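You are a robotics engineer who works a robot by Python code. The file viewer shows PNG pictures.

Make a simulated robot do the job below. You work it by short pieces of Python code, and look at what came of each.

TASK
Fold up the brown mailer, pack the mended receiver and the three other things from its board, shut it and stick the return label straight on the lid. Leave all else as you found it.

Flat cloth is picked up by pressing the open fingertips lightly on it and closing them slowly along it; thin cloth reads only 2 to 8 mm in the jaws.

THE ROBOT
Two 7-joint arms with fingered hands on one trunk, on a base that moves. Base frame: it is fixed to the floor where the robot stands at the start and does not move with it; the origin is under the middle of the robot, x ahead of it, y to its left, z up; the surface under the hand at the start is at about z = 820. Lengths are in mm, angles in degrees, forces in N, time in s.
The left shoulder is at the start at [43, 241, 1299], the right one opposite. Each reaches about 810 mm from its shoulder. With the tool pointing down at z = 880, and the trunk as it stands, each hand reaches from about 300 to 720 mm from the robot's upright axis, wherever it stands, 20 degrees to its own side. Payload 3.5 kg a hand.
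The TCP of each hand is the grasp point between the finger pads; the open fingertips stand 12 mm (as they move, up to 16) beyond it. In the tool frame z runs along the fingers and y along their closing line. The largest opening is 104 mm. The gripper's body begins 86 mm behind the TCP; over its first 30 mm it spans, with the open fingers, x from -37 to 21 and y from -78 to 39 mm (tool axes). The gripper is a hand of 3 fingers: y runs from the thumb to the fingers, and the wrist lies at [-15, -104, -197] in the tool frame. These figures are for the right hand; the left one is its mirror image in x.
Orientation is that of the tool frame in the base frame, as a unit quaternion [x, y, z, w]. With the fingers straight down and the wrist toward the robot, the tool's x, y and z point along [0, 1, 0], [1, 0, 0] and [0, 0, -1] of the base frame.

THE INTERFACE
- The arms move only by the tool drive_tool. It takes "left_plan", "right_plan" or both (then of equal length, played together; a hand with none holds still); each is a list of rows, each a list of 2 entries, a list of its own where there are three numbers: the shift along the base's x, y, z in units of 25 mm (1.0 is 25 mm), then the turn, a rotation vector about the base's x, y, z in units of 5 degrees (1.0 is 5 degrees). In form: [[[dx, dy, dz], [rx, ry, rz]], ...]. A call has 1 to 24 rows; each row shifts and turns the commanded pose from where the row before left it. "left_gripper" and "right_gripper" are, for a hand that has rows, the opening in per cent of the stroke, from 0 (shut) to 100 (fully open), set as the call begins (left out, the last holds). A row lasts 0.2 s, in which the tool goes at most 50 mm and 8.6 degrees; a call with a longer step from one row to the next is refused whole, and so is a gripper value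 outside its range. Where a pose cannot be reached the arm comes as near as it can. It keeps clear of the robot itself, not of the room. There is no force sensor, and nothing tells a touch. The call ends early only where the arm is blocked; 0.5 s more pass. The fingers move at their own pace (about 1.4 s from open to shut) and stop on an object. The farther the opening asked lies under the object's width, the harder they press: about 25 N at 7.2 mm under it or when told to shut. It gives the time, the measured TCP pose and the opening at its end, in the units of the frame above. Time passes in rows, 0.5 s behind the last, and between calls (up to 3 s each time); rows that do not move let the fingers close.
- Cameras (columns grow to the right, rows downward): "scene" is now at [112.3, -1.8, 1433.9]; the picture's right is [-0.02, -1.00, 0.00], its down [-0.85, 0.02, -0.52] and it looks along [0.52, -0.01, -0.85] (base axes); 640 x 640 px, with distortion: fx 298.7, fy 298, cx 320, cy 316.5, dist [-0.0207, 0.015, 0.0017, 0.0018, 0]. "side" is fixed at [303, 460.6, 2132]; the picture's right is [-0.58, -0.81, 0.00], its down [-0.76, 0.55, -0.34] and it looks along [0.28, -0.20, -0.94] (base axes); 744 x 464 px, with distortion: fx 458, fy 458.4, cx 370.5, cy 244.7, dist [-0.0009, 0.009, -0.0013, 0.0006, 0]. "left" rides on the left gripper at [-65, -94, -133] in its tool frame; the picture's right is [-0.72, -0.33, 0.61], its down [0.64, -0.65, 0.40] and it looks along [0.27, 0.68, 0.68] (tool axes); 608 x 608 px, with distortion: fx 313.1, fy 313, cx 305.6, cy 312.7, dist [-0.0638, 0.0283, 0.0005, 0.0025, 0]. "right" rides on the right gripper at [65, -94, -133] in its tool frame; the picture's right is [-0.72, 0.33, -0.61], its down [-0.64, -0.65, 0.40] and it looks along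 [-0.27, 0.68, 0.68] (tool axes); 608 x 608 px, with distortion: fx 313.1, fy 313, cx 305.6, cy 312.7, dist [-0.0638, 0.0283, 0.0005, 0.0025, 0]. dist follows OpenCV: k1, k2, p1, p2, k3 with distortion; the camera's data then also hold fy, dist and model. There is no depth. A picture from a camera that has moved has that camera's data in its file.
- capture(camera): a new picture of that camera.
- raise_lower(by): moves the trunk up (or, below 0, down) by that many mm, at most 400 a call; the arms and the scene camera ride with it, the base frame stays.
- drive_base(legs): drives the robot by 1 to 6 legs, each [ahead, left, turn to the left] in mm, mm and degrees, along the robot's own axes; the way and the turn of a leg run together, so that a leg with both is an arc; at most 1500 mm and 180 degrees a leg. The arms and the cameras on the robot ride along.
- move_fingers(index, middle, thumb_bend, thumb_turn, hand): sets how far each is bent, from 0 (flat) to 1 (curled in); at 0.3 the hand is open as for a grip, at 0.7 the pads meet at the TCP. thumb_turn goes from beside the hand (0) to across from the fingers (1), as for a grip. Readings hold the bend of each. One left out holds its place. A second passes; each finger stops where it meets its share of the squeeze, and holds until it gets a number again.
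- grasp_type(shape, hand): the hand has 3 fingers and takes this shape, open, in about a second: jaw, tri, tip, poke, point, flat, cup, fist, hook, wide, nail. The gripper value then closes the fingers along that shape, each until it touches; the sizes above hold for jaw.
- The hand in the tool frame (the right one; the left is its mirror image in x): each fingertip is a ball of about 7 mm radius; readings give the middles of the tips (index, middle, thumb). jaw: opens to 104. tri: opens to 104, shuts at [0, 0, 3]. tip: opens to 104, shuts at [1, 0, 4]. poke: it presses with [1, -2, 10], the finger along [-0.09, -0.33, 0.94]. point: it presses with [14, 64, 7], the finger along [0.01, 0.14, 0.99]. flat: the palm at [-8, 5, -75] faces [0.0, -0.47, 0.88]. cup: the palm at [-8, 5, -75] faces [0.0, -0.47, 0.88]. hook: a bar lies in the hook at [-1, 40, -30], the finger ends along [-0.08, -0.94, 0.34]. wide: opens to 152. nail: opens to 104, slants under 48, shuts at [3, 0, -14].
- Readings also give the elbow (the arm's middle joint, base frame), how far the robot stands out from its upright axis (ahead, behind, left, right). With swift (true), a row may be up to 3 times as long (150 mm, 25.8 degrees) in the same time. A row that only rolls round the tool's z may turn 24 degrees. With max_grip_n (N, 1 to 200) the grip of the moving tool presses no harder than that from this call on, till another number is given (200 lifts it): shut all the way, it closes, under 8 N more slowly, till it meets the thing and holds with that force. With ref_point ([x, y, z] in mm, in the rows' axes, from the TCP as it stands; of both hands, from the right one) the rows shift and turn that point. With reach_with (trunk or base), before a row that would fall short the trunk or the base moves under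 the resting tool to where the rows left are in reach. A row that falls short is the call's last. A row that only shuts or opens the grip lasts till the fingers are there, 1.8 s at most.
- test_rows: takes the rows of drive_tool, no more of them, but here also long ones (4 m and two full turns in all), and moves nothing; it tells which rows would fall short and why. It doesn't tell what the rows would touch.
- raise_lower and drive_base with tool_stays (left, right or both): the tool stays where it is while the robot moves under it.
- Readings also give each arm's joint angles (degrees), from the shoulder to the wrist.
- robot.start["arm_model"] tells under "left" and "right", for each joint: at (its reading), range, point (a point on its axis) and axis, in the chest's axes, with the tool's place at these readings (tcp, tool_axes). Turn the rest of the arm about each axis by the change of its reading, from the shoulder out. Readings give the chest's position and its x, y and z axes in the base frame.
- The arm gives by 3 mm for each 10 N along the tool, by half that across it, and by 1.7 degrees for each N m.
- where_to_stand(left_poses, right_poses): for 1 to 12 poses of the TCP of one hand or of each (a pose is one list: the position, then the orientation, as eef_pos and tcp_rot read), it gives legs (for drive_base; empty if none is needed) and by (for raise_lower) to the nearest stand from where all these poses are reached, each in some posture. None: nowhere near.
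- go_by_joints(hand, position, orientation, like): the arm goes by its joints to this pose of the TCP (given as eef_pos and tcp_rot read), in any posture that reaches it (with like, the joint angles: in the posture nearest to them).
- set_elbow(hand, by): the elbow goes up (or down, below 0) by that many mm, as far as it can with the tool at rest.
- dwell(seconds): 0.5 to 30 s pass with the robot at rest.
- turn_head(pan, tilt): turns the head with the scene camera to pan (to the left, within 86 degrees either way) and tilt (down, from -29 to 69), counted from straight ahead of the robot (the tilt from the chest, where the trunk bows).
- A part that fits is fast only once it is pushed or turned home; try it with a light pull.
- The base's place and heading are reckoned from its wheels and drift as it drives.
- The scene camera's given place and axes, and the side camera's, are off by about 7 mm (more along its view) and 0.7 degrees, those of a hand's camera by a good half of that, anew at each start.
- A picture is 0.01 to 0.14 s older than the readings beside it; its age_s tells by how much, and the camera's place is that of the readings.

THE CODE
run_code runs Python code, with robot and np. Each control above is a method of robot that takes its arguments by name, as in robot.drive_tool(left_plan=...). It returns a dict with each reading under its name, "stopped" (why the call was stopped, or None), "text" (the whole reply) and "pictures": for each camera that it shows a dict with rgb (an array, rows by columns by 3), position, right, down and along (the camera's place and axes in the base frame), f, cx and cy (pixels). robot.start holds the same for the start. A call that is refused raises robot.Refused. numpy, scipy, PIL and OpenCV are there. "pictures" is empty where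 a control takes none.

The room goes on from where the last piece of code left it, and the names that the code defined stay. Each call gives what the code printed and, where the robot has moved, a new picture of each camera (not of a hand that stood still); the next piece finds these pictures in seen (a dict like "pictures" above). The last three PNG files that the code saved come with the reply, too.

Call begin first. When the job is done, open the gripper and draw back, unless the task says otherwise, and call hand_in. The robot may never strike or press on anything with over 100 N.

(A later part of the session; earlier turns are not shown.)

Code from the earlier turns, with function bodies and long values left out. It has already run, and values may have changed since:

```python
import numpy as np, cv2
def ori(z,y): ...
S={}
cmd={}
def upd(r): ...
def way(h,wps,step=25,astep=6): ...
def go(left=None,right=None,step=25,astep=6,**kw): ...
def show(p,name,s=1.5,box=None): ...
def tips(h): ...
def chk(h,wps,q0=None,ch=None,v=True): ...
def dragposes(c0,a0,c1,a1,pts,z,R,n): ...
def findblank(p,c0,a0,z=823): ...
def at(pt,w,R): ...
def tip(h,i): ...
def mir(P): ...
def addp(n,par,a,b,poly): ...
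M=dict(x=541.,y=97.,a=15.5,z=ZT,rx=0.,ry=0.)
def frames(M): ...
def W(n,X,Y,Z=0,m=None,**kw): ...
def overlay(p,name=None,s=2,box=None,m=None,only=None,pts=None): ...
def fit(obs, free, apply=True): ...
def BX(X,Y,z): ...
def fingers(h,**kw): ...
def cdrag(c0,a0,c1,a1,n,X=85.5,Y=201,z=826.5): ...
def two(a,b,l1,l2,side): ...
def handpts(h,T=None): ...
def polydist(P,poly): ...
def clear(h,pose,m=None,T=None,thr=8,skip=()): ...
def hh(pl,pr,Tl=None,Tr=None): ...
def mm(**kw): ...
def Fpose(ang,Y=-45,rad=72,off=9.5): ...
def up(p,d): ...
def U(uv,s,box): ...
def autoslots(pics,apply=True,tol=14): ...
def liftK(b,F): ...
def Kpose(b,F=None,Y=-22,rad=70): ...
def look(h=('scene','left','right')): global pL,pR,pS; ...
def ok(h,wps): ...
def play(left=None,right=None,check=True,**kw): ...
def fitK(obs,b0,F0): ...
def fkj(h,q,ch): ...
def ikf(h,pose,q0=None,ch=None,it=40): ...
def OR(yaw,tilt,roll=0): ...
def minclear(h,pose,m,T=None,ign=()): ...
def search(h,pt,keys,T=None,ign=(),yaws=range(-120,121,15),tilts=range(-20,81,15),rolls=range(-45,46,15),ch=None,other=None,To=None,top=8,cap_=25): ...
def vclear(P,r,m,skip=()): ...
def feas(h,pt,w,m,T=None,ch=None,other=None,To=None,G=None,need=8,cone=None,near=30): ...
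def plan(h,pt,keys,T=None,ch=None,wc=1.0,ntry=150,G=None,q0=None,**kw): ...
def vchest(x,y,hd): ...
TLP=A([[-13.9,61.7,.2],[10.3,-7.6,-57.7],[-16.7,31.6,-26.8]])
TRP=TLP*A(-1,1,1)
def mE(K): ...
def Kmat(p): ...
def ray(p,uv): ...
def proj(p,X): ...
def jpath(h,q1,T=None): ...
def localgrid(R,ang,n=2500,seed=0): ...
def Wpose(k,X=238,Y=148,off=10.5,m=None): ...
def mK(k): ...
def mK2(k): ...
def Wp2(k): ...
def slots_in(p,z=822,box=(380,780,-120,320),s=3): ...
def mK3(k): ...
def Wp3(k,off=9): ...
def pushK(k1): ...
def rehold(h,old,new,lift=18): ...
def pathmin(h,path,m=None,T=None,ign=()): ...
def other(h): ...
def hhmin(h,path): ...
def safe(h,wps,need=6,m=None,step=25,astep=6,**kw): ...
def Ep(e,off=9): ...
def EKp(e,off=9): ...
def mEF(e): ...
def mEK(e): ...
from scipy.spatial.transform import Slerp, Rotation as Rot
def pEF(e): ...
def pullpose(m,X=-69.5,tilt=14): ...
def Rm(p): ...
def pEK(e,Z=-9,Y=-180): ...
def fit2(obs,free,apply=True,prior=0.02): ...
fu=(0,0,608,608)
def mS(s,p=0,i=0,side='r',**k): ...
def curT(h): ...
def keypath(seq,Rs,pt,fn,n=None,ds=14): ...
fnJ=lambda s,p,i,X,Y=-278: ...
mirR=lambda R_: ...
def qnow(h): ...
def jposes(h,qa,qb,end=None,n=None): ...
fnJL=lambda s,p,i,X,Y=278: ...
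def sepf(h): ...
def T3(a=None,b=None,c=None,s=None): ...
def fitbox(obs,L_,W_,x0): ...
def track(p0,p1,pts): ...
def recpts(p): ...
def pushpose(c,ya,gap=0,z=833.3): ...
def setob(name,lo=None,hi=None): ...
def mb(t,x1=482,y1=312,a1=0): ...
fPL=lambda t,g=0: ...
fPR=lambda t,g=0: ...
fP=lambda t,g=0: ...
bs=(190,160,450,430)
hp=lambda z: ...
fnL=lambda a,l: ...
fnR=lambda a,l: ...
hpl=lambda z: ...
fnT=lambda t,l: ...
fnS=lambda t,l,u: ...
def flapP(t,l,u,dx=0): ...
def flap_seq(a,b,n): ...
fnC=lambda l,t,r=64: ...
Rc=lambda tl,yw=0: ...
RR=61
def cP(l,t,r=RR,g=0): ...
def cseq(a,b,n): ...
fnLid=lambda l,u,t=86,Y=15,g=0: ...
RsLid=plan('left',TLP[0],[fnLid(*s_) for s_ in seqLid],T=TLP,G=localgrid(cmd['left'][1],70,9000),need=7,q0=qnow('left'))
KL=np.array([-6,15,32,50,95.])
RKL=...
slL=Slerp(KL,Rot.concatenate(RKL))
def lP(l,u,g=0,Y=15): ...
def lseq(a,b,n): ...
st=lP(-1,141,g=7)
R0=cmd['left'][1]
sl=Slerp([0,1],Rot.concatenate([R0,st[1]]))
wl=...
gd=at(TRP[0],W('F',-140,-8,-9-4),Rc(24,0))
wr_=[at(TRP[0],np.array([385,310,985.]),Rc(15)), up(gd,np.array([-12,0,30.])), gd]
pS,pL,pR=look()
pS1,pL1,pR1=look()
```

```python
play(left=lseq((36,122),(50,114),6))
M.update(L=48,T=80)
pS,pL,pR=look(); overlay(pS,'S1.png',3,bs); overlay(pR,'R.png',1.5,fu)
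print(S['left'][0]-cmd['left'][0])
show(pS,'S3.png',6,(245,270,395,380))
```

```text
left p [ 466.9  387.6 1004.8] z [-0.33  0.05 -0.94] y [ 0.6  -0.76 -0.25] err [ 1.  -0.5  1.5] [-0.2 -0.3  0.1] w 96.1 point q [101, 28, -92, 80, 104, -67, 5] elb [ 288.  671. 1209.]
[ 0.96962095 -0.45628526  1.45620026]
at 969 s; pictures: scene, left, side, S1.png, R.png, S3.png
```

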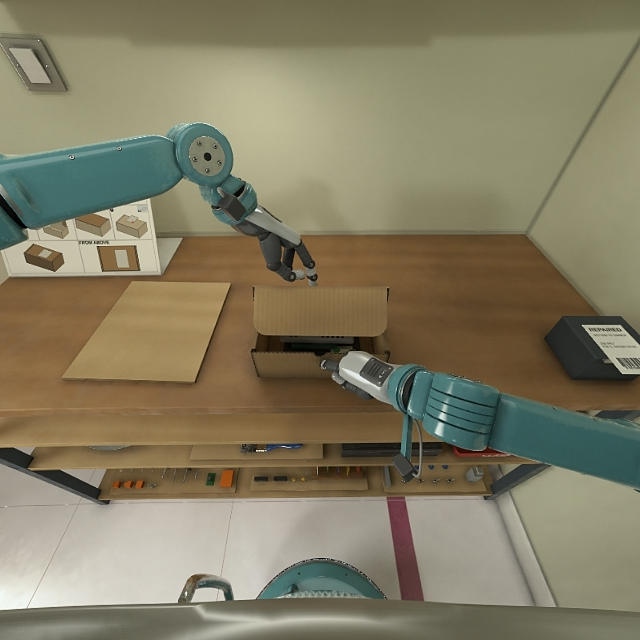

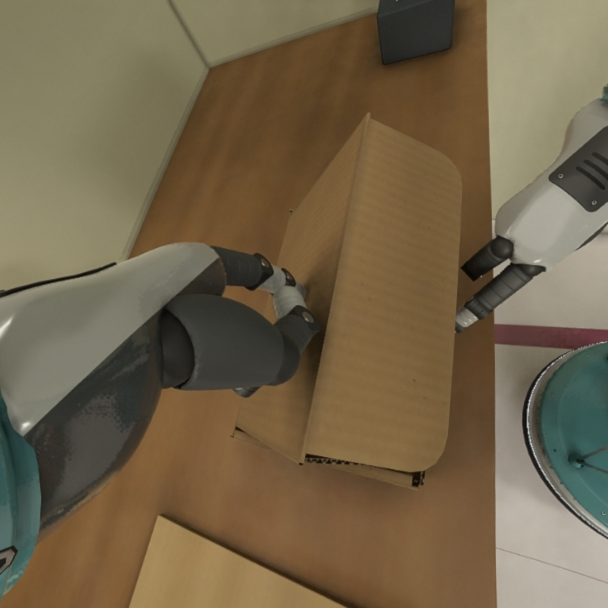

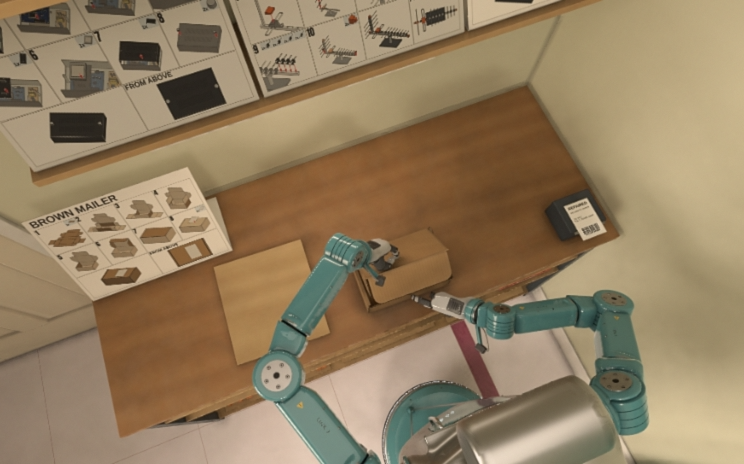

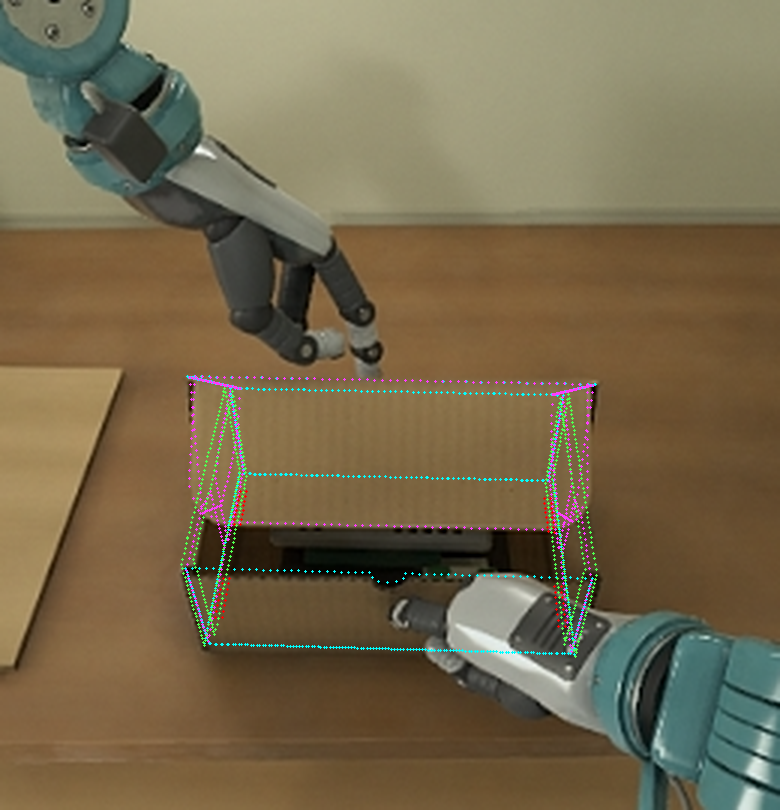

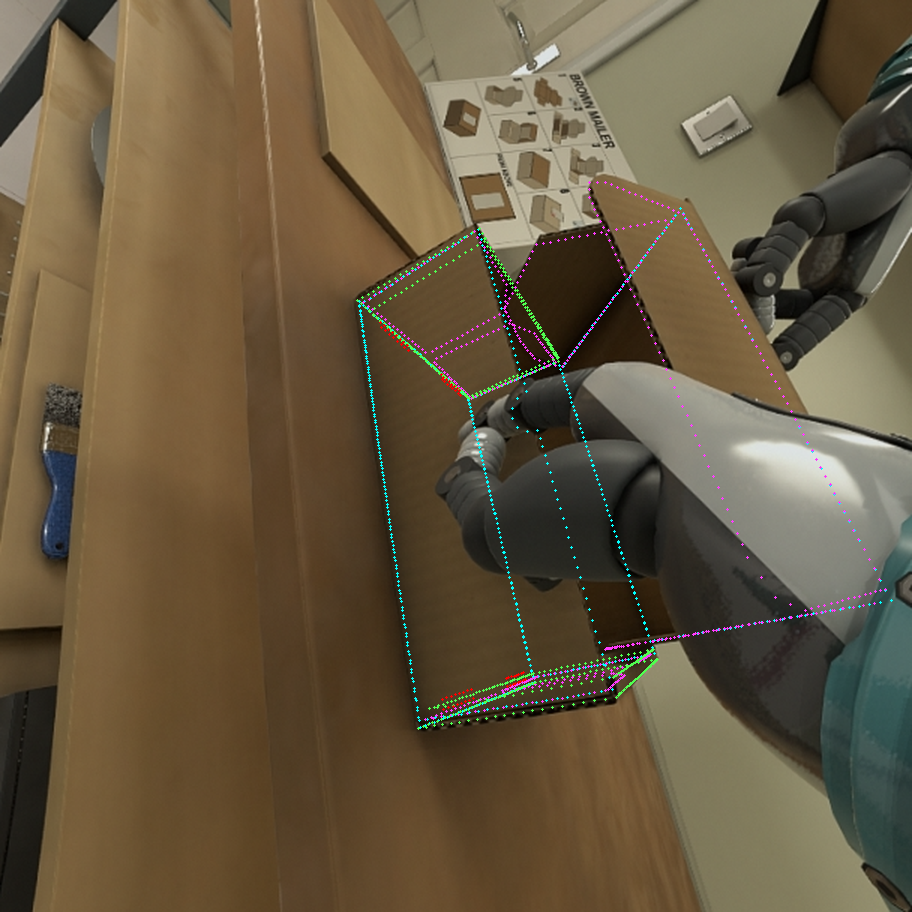

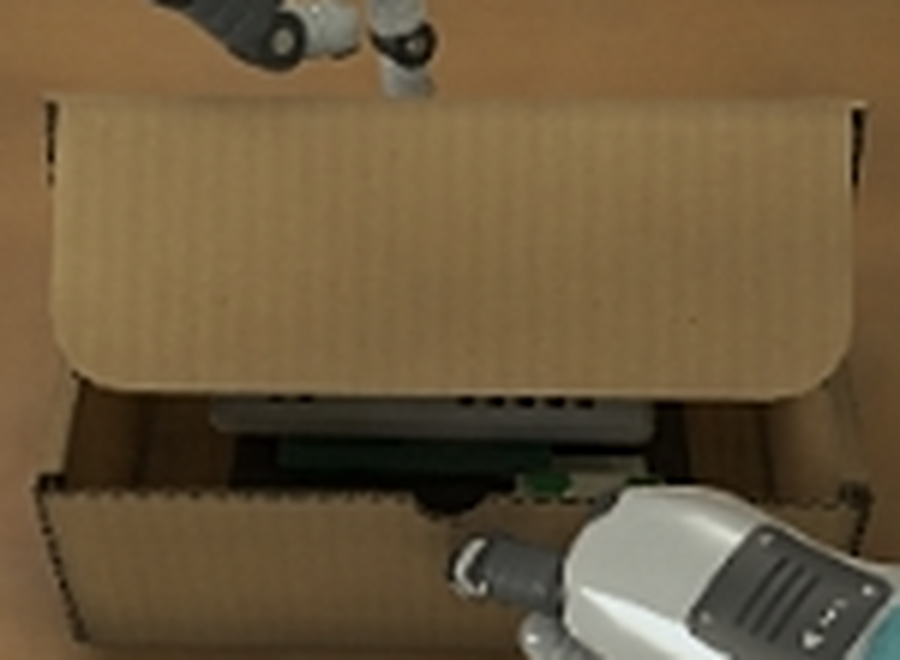

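```python
KC=np.array([0,45,56,70.]); slC=Slerp(KC,Rot.concatenate([Rc(12),Rc(14,2),Rc(19,2),Rc(22,2)]))
c0=cP(48,80,g=7); print(W('T',319.5+RR,-2,-16))
wr_=[up(gd,np.array([-25,0,15.])), at(TRP[0],np.array([368,315,975.]),c0[1]), c0]
o=ok('right',wr_); pm=pathmin('right',way('right',wr_)[1:],T=TRP); print(o,pm, hh(cmd['left'],c0,TLP,TRP))
if o is True and pm[0]>4:
    go(right=wr_,step=14)
    r1=[cP(48,80,g=3)]+cseq((48,80),(49,96),5)+cseq((49,96),(55,105),5)
    l1=[cmd['left']]+lseq((50,114),(51,114),5)+lseq((51,114),(57,112),5)
    print(min(hh(a,b,TLP,TRP)[0] for a,b in zip(l1,r1)))
    play(left=l1,right=r1)
    M.update(L=55,T=102)
    pS,pL,pR=look(); overlay(pS,'S1.png',3,bs); overlay(pR,'R.png',1.5,fu); overlay(pL,'L.png',1.5,fu)
```

```text
[401.30065129 318.42125376 991.05431171]
True (8, 'T:index') (78, 'thumb', 'index')
right p [375.5 261.4 982.9] z [ 0.27  0.   -0.96] y [0.59 0.79 0.16] err [ 0.1  0.2 -1.3] [ 0.2 -0.1 -0. ] w 96.0 point q [63, 38, -60, 133, 41, -77, 26] elb [ 223.  -89. 1058.]
62
left p [459.6 388.5 991.1] z [-0.31  0.05 -0.95] y [ 0.6  -0.76 -0.24] err [ 1.5 -0.  -0. ] [ 0.2 -0.1 -0.1] w 0.1 point q [100, 29, -93, 84, 102, -64, 6] elb [ 284.  679. 1206.]
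right p [393.1 261.9 938.5] z [ 0.32  0.   -0.95] y [0.58 0.79 0.2 ] err [1.5 1.3 0.2] [0.1 0.1 0.1] w 0.1 point q [56, 39, -64, 129, 31, -68, 23] elb [ 205.  -91. 1037.]
at 976 s; pictures: scene, right, left, side, S1.png, R.png, L.png
```

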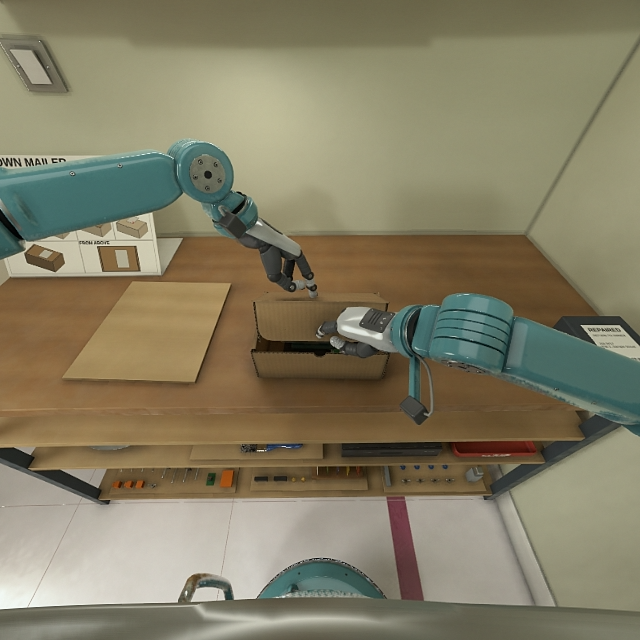

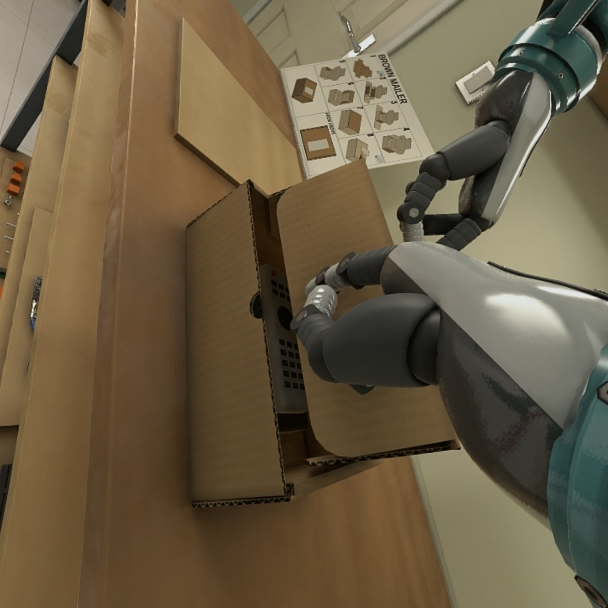

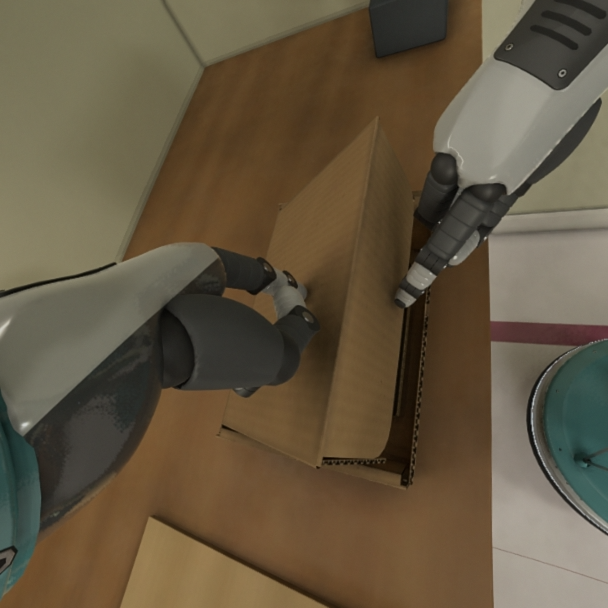

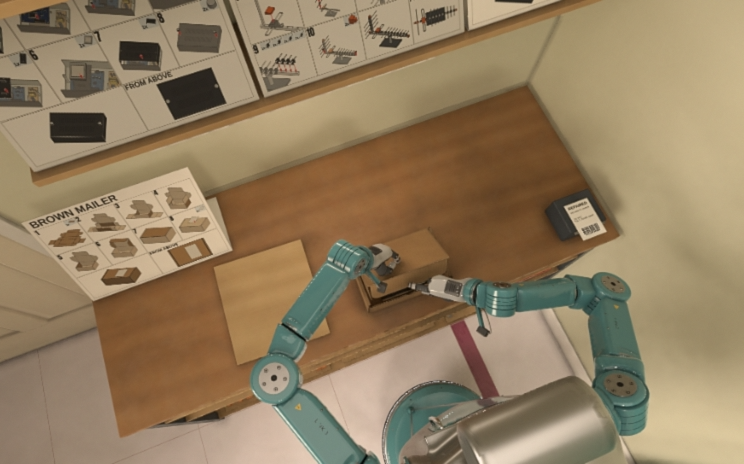

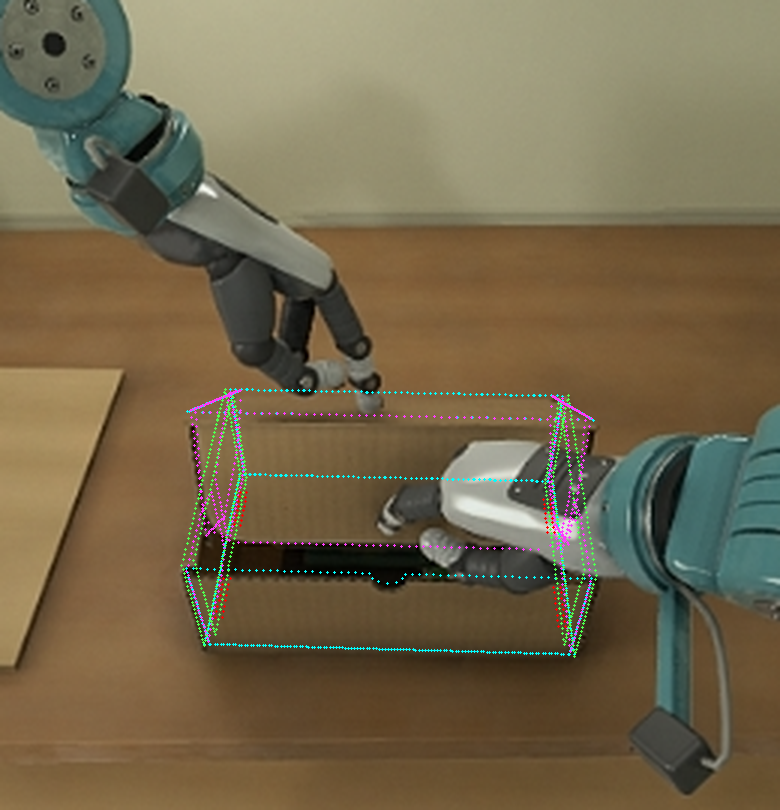

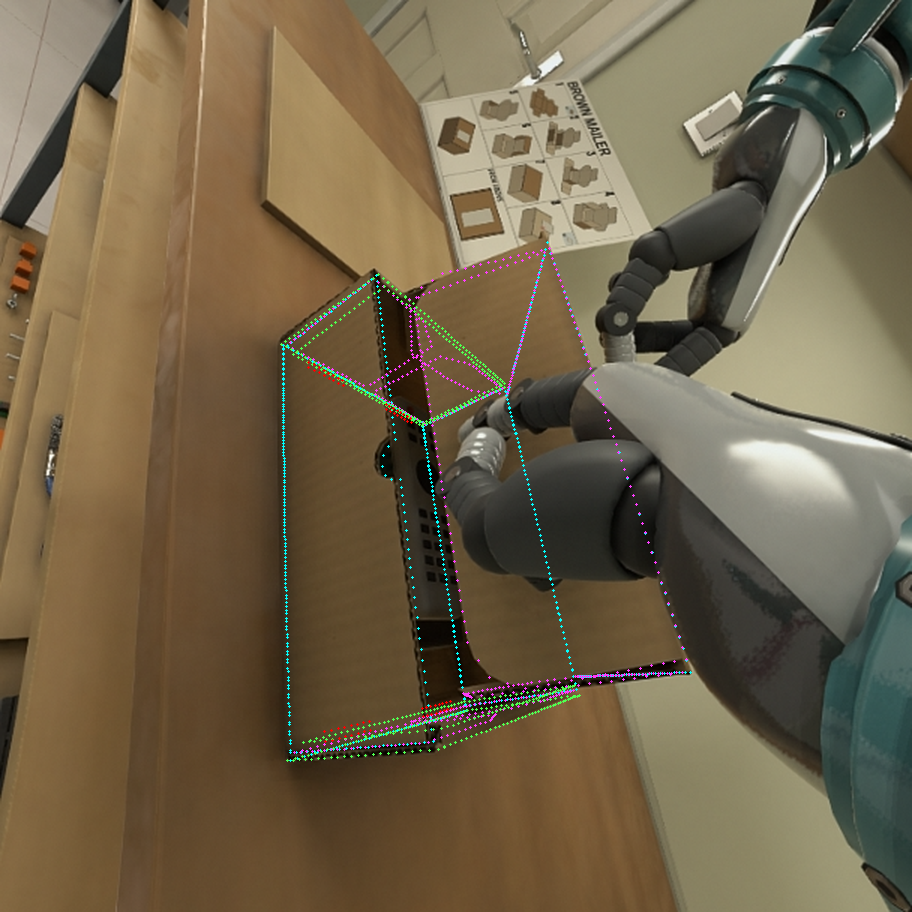

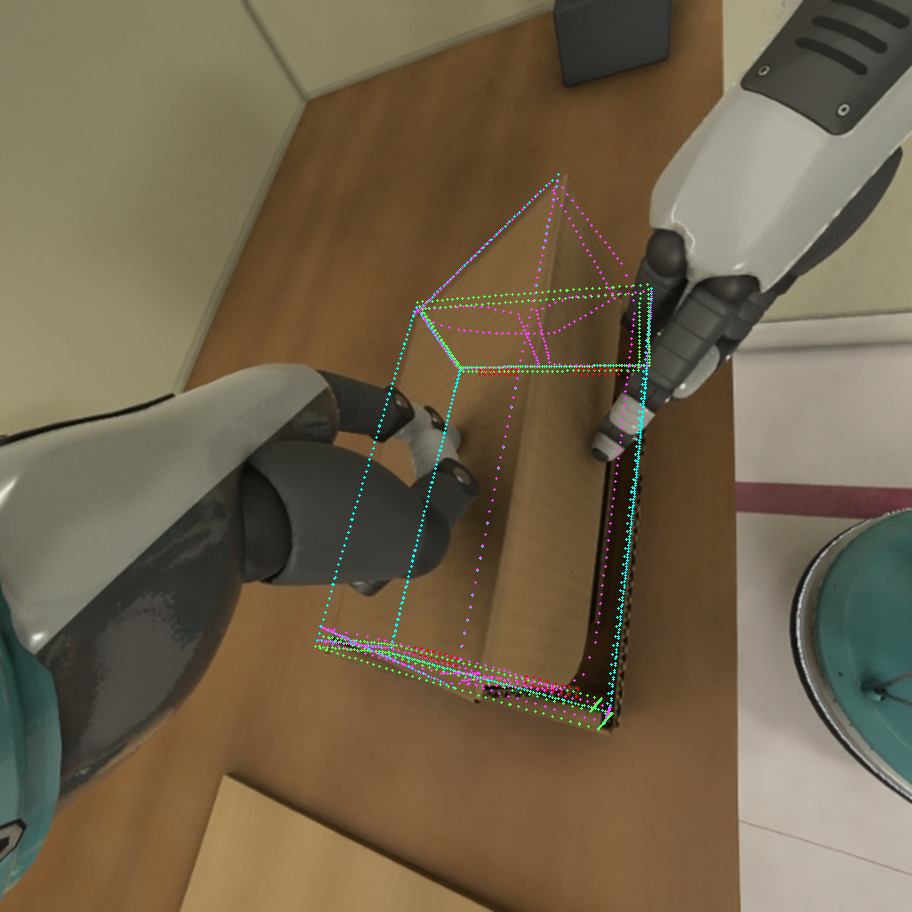

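```python
r1=cseq((55,105,61),(65,103.5,54),6)
l1=lseq((57,112),(67,110),6)
print(min(hh(a,b,TLP,TRP)[0] for a,b in zip(l1,r1)), W('T',319.5+54,-2,-9,m=mm(L=65,T=103.5)), W('T',399,0,0,m=mm(L=66,T=103)))
play(left=l1,right=r1)
M.update(L=66,T=103)
pS,pL,pR=look(); overlay(pS,'S1.png',3,bs); show(pR,'R.png',1.5,fu); show(pL,'L.png',1.5,fu)
```

```text
59 [412.81684301 318.01071476 926.59322648] [415.41798452 319.91925749 897.15336362]
left p [449.8 389.4 973.1] z [-0.28  0.04 -0.96] y [ 0.6  -0.77 -0.21] err [0.8 0.3 0.2] [-0.4 -0.1 -0. ] w 96.0 point q [100, 32, -95, 89, 99, -60, 8] elb [ 280.  690. 1201.]
right p [387.3 261.  917. ] z [ 0.35  0.   -0.94] y [0.57 0.79 0.22] err [-0.4  0.3 -0.2] [0.1 0.5 0.2] w 95.8 point q [52, 39, -65, 130, 25, -66, 23] elb [ 192.  -94. 1025.]
at 978 s; pictures: scene, right, left, side, S1.png, R.png, L.png
```

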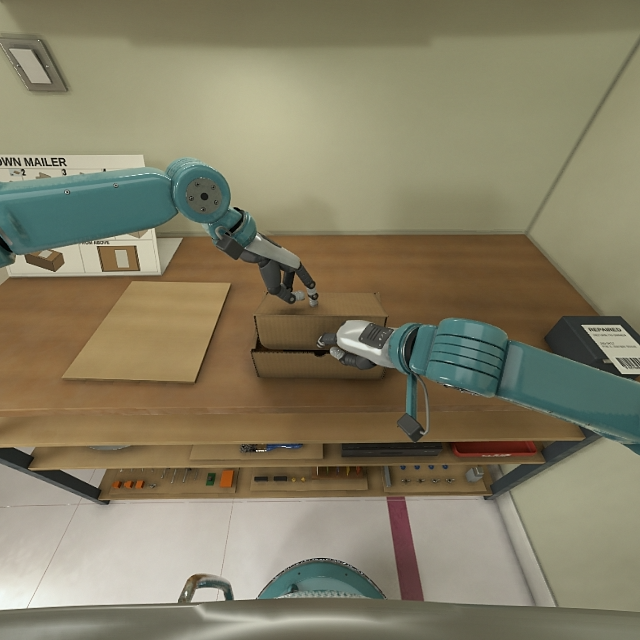

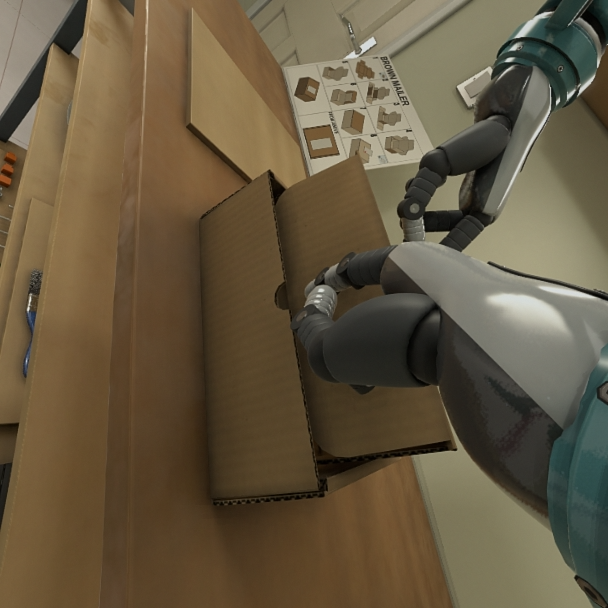

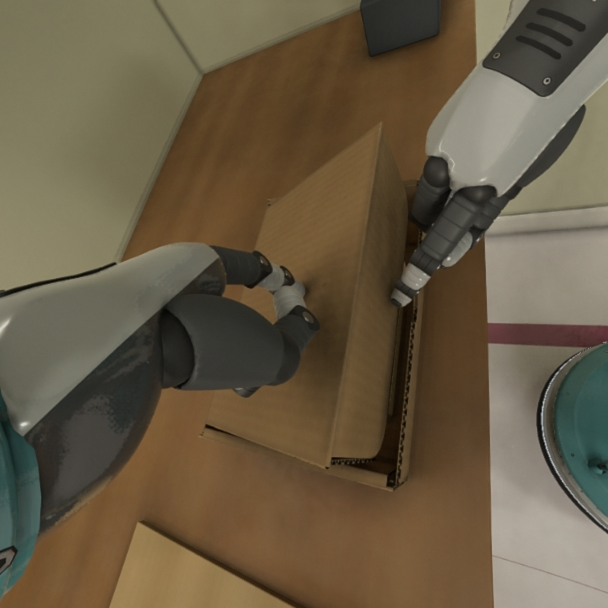

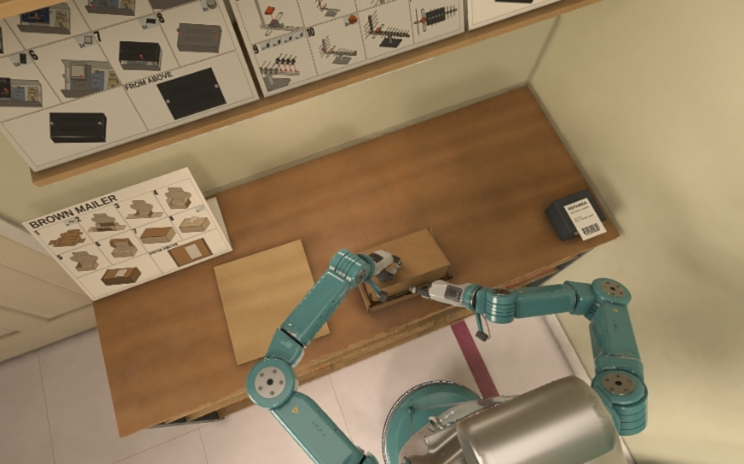

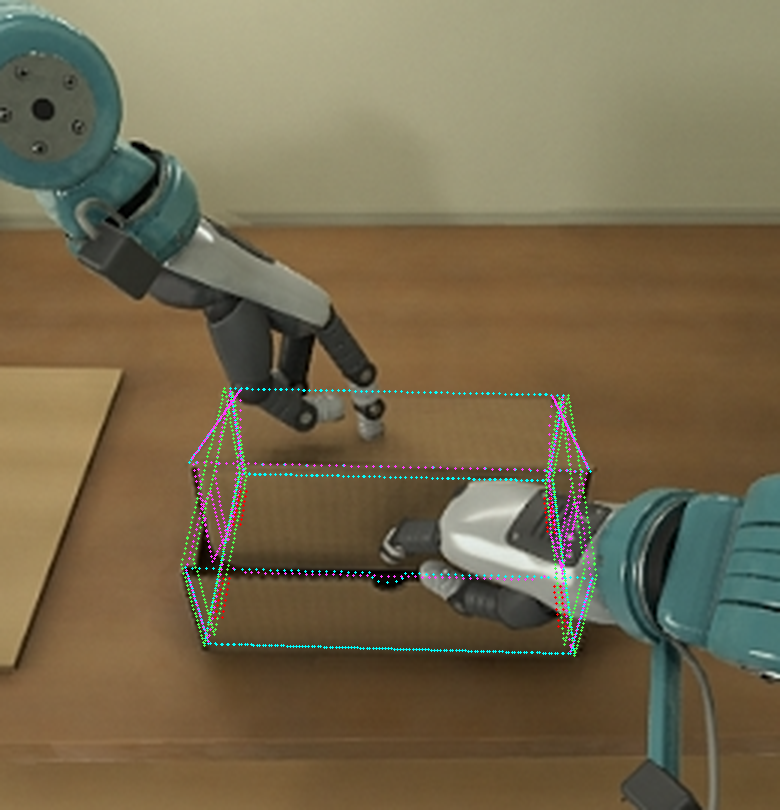

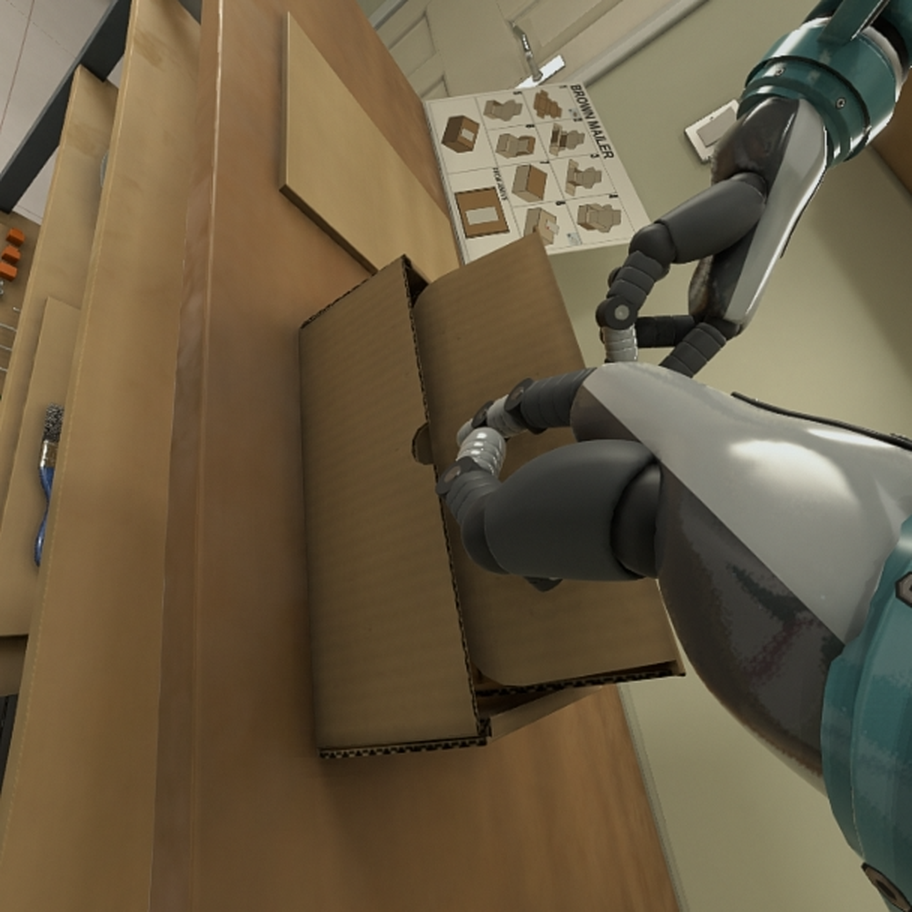

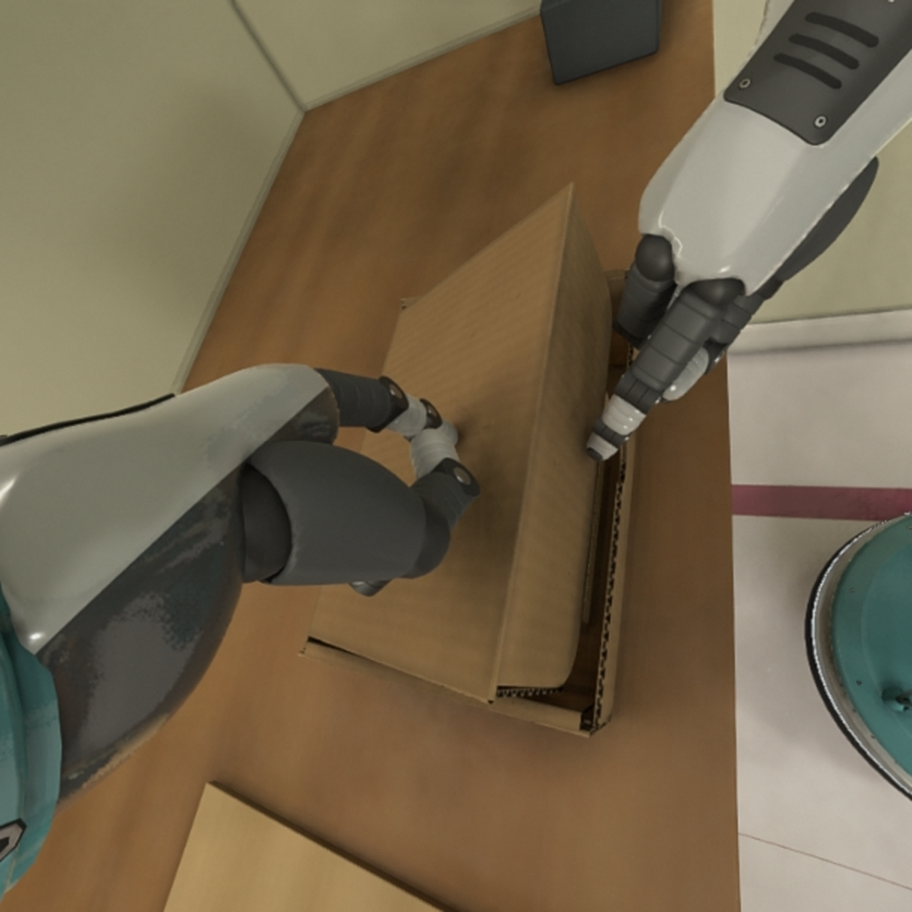

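```python
go(right=[up(cmd['right'],np.array([-12,0,3.])),up(cmd['right'],np.array([-32,-10,8.]))],step=5)
play(left=lseq((67,110),(85,118),9))
M.update(L=84,T=92)
pS,pL,pR=look(); overlay(pS,'S1.png',3,bs); overlay(pR,'R.png',1.5,fu); show(pL,'L.png',1.5,fu)
print(curT('left')[0])
```

```text
right p [357.  250.9 925.1] z [ 0.36  0.   -0.93] y [0.57 0.79 0.22] err [ 1.2  0.2 -0.1] [ 0.2 -0.2 -0.1] w 95.8 point q [50, 42, -65, 137, 22, -69, 26] elb [ 176. -106. 1026.]
left p [430.8 391.5 940.1] z [-0.24  0.03 -0.97] y [ 0.6  -0.78 -0.17] err [1.4 1.3 0.8] [-0.1  0.3 -0. ] w 96.1 point q [97, 35, -97, 97, 91, -54, 13] elb [ 276.  708. 1187.]
[-13.1  61.8   0.2]
at 982 s; pictures: scene, right, left, side, S1.png, R.png, L.png
```

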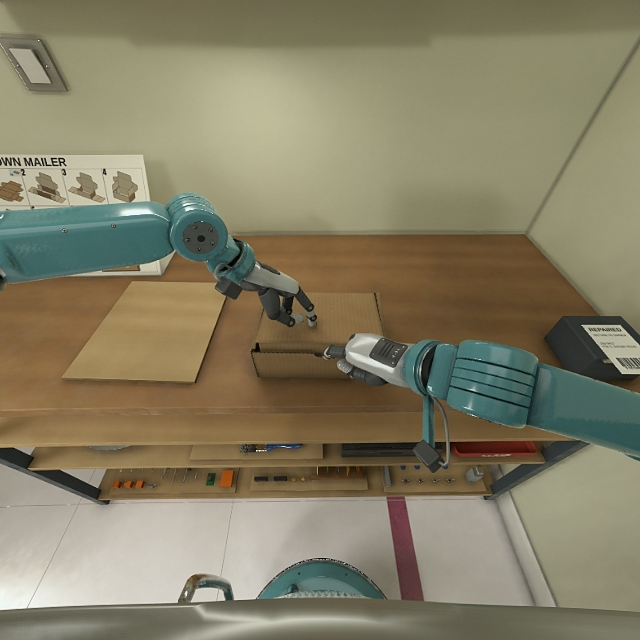

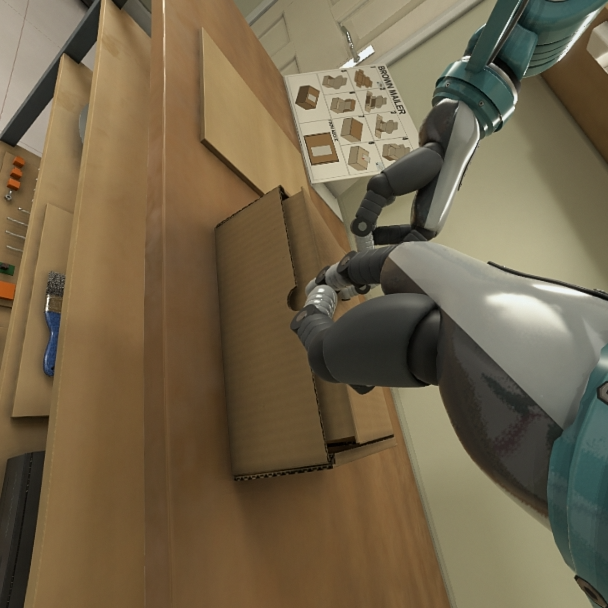

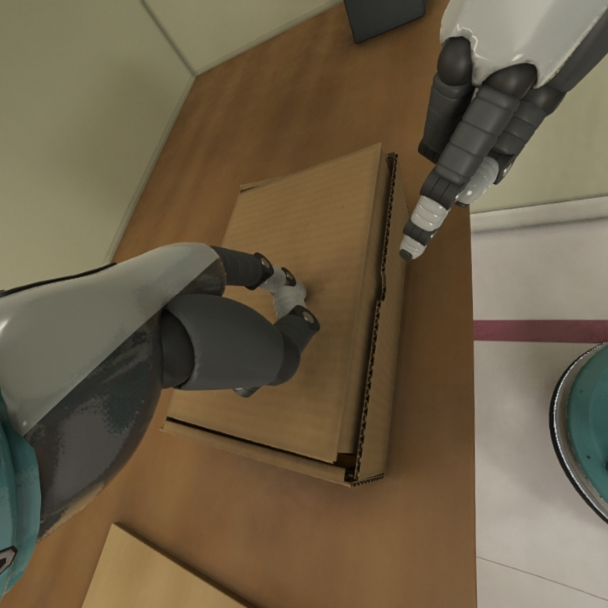

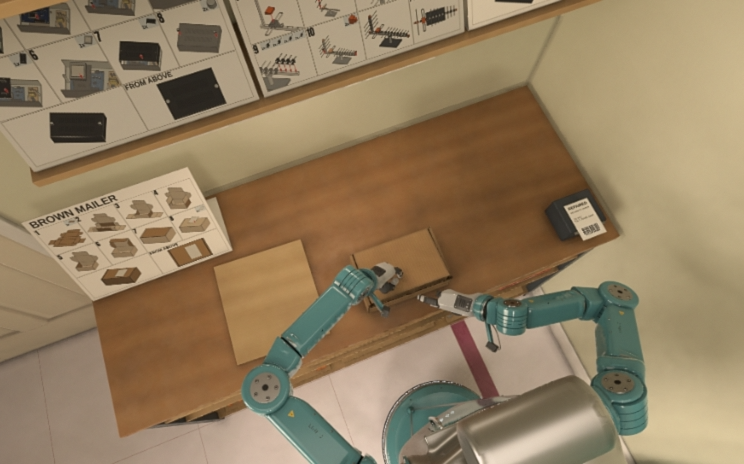

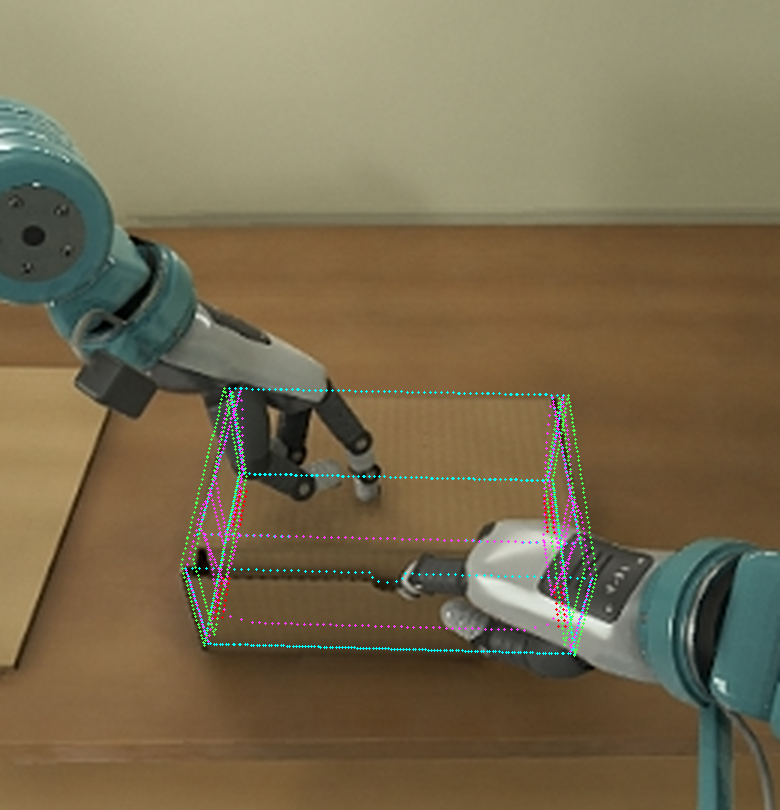

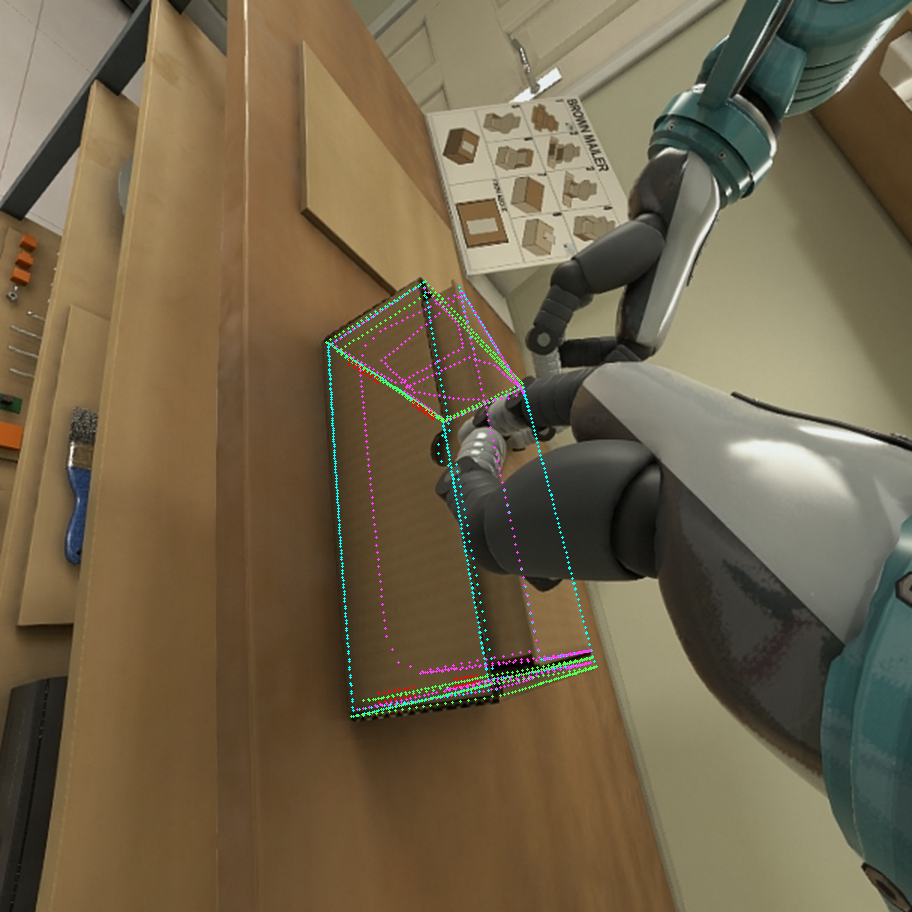

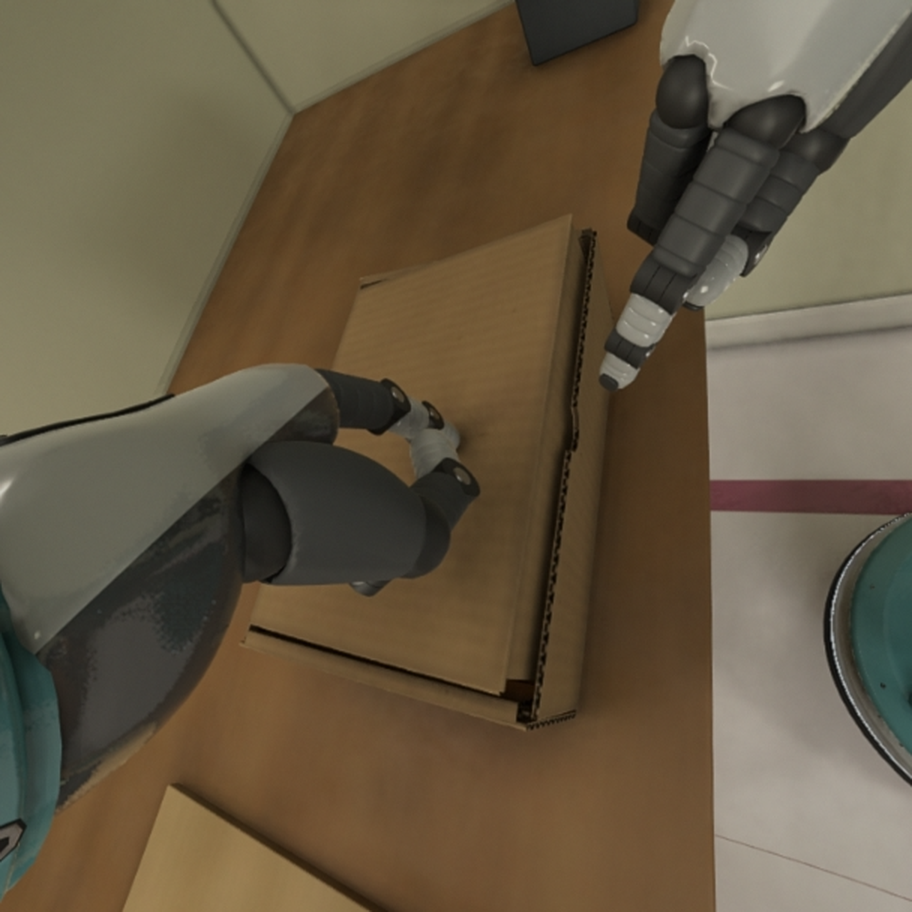

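```python
for l in (88,91,93,95):
    go(left=[lP(l,120)],step=3); r=robot.dwell(seconds=0.5); upd(r)
    print(l,np.round(tips('left')[0],1),np.round(S['left'][0]-cmd['left'][0],1),np.round(curT('left')[0],1))
M.update(L=93,T=88)
pS,pL,pR=look(); overlay(pR,'R.png',2.5,(190,160,430,500)); show(pL,'L.png',1.5,fu)
```

```text
left p [427.7 391.  932.8] z [-0.23  0.03 -0.97] y [ 0.6  -0.78 -0.16] err [ 1.4  0.6 -0.1] [-0.1  0.3  0.1] w 0.0 point q [96, 35, -99, 98, 90, -52, 14] elb [ 271.  706. 1186.]
88 [455.8 332.4 925.6] [ 1.5 -0.2 -0.6] [-13.7  63.1  -1.7]
left p [426.7 392.3 926.7] z [-0.21  0.03 -0.98] y [ 0.6  -0.78 -0.16] err [1.  1.8 0.4] [-0.1  0.1 -0.3] w 0.0 point q [96, 35, -99, 98, 89, -51, 14] elb [ 270.  707. 1182.]
91 [452.7 334.6 919.6] [1.1 1.8 0.5] [-14.6  62.   -0.4]
left p [425.9 391.5 920.5] z [-0.21  0.03 -0.98] y [ 0.6  -0.79 -0.15] err [ 0.5  0.9 -1.4] [-0.1  0.1 -0.2] w 0.0 point q [95, 36, -100, 99, 88, -50, 14] elb [ 272.  711. 1177.]
93 [453.  333.2 913. ] [ 0.5  1.  -1.4] [-14.1  63.3  -0.1]
left p [426.5 390.4 919.9] z [-0.19  0.03 -0.98] y [ 0.6  -0.79 -0.14] err [ 1.2 -0.2  2.4] [-0.3 -0.3 -0.1] w 96.1 point q [95, 36, -100, 99, 86, -49, 15] elb [ 272.  712. 1181.]
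95 [452.8 333.1 914.2] [ 1.2 -0.4  2.6] [-14.1  61.5  -0.6]
at 988 s; pictures: scene, left, side, R.png, L.png
```

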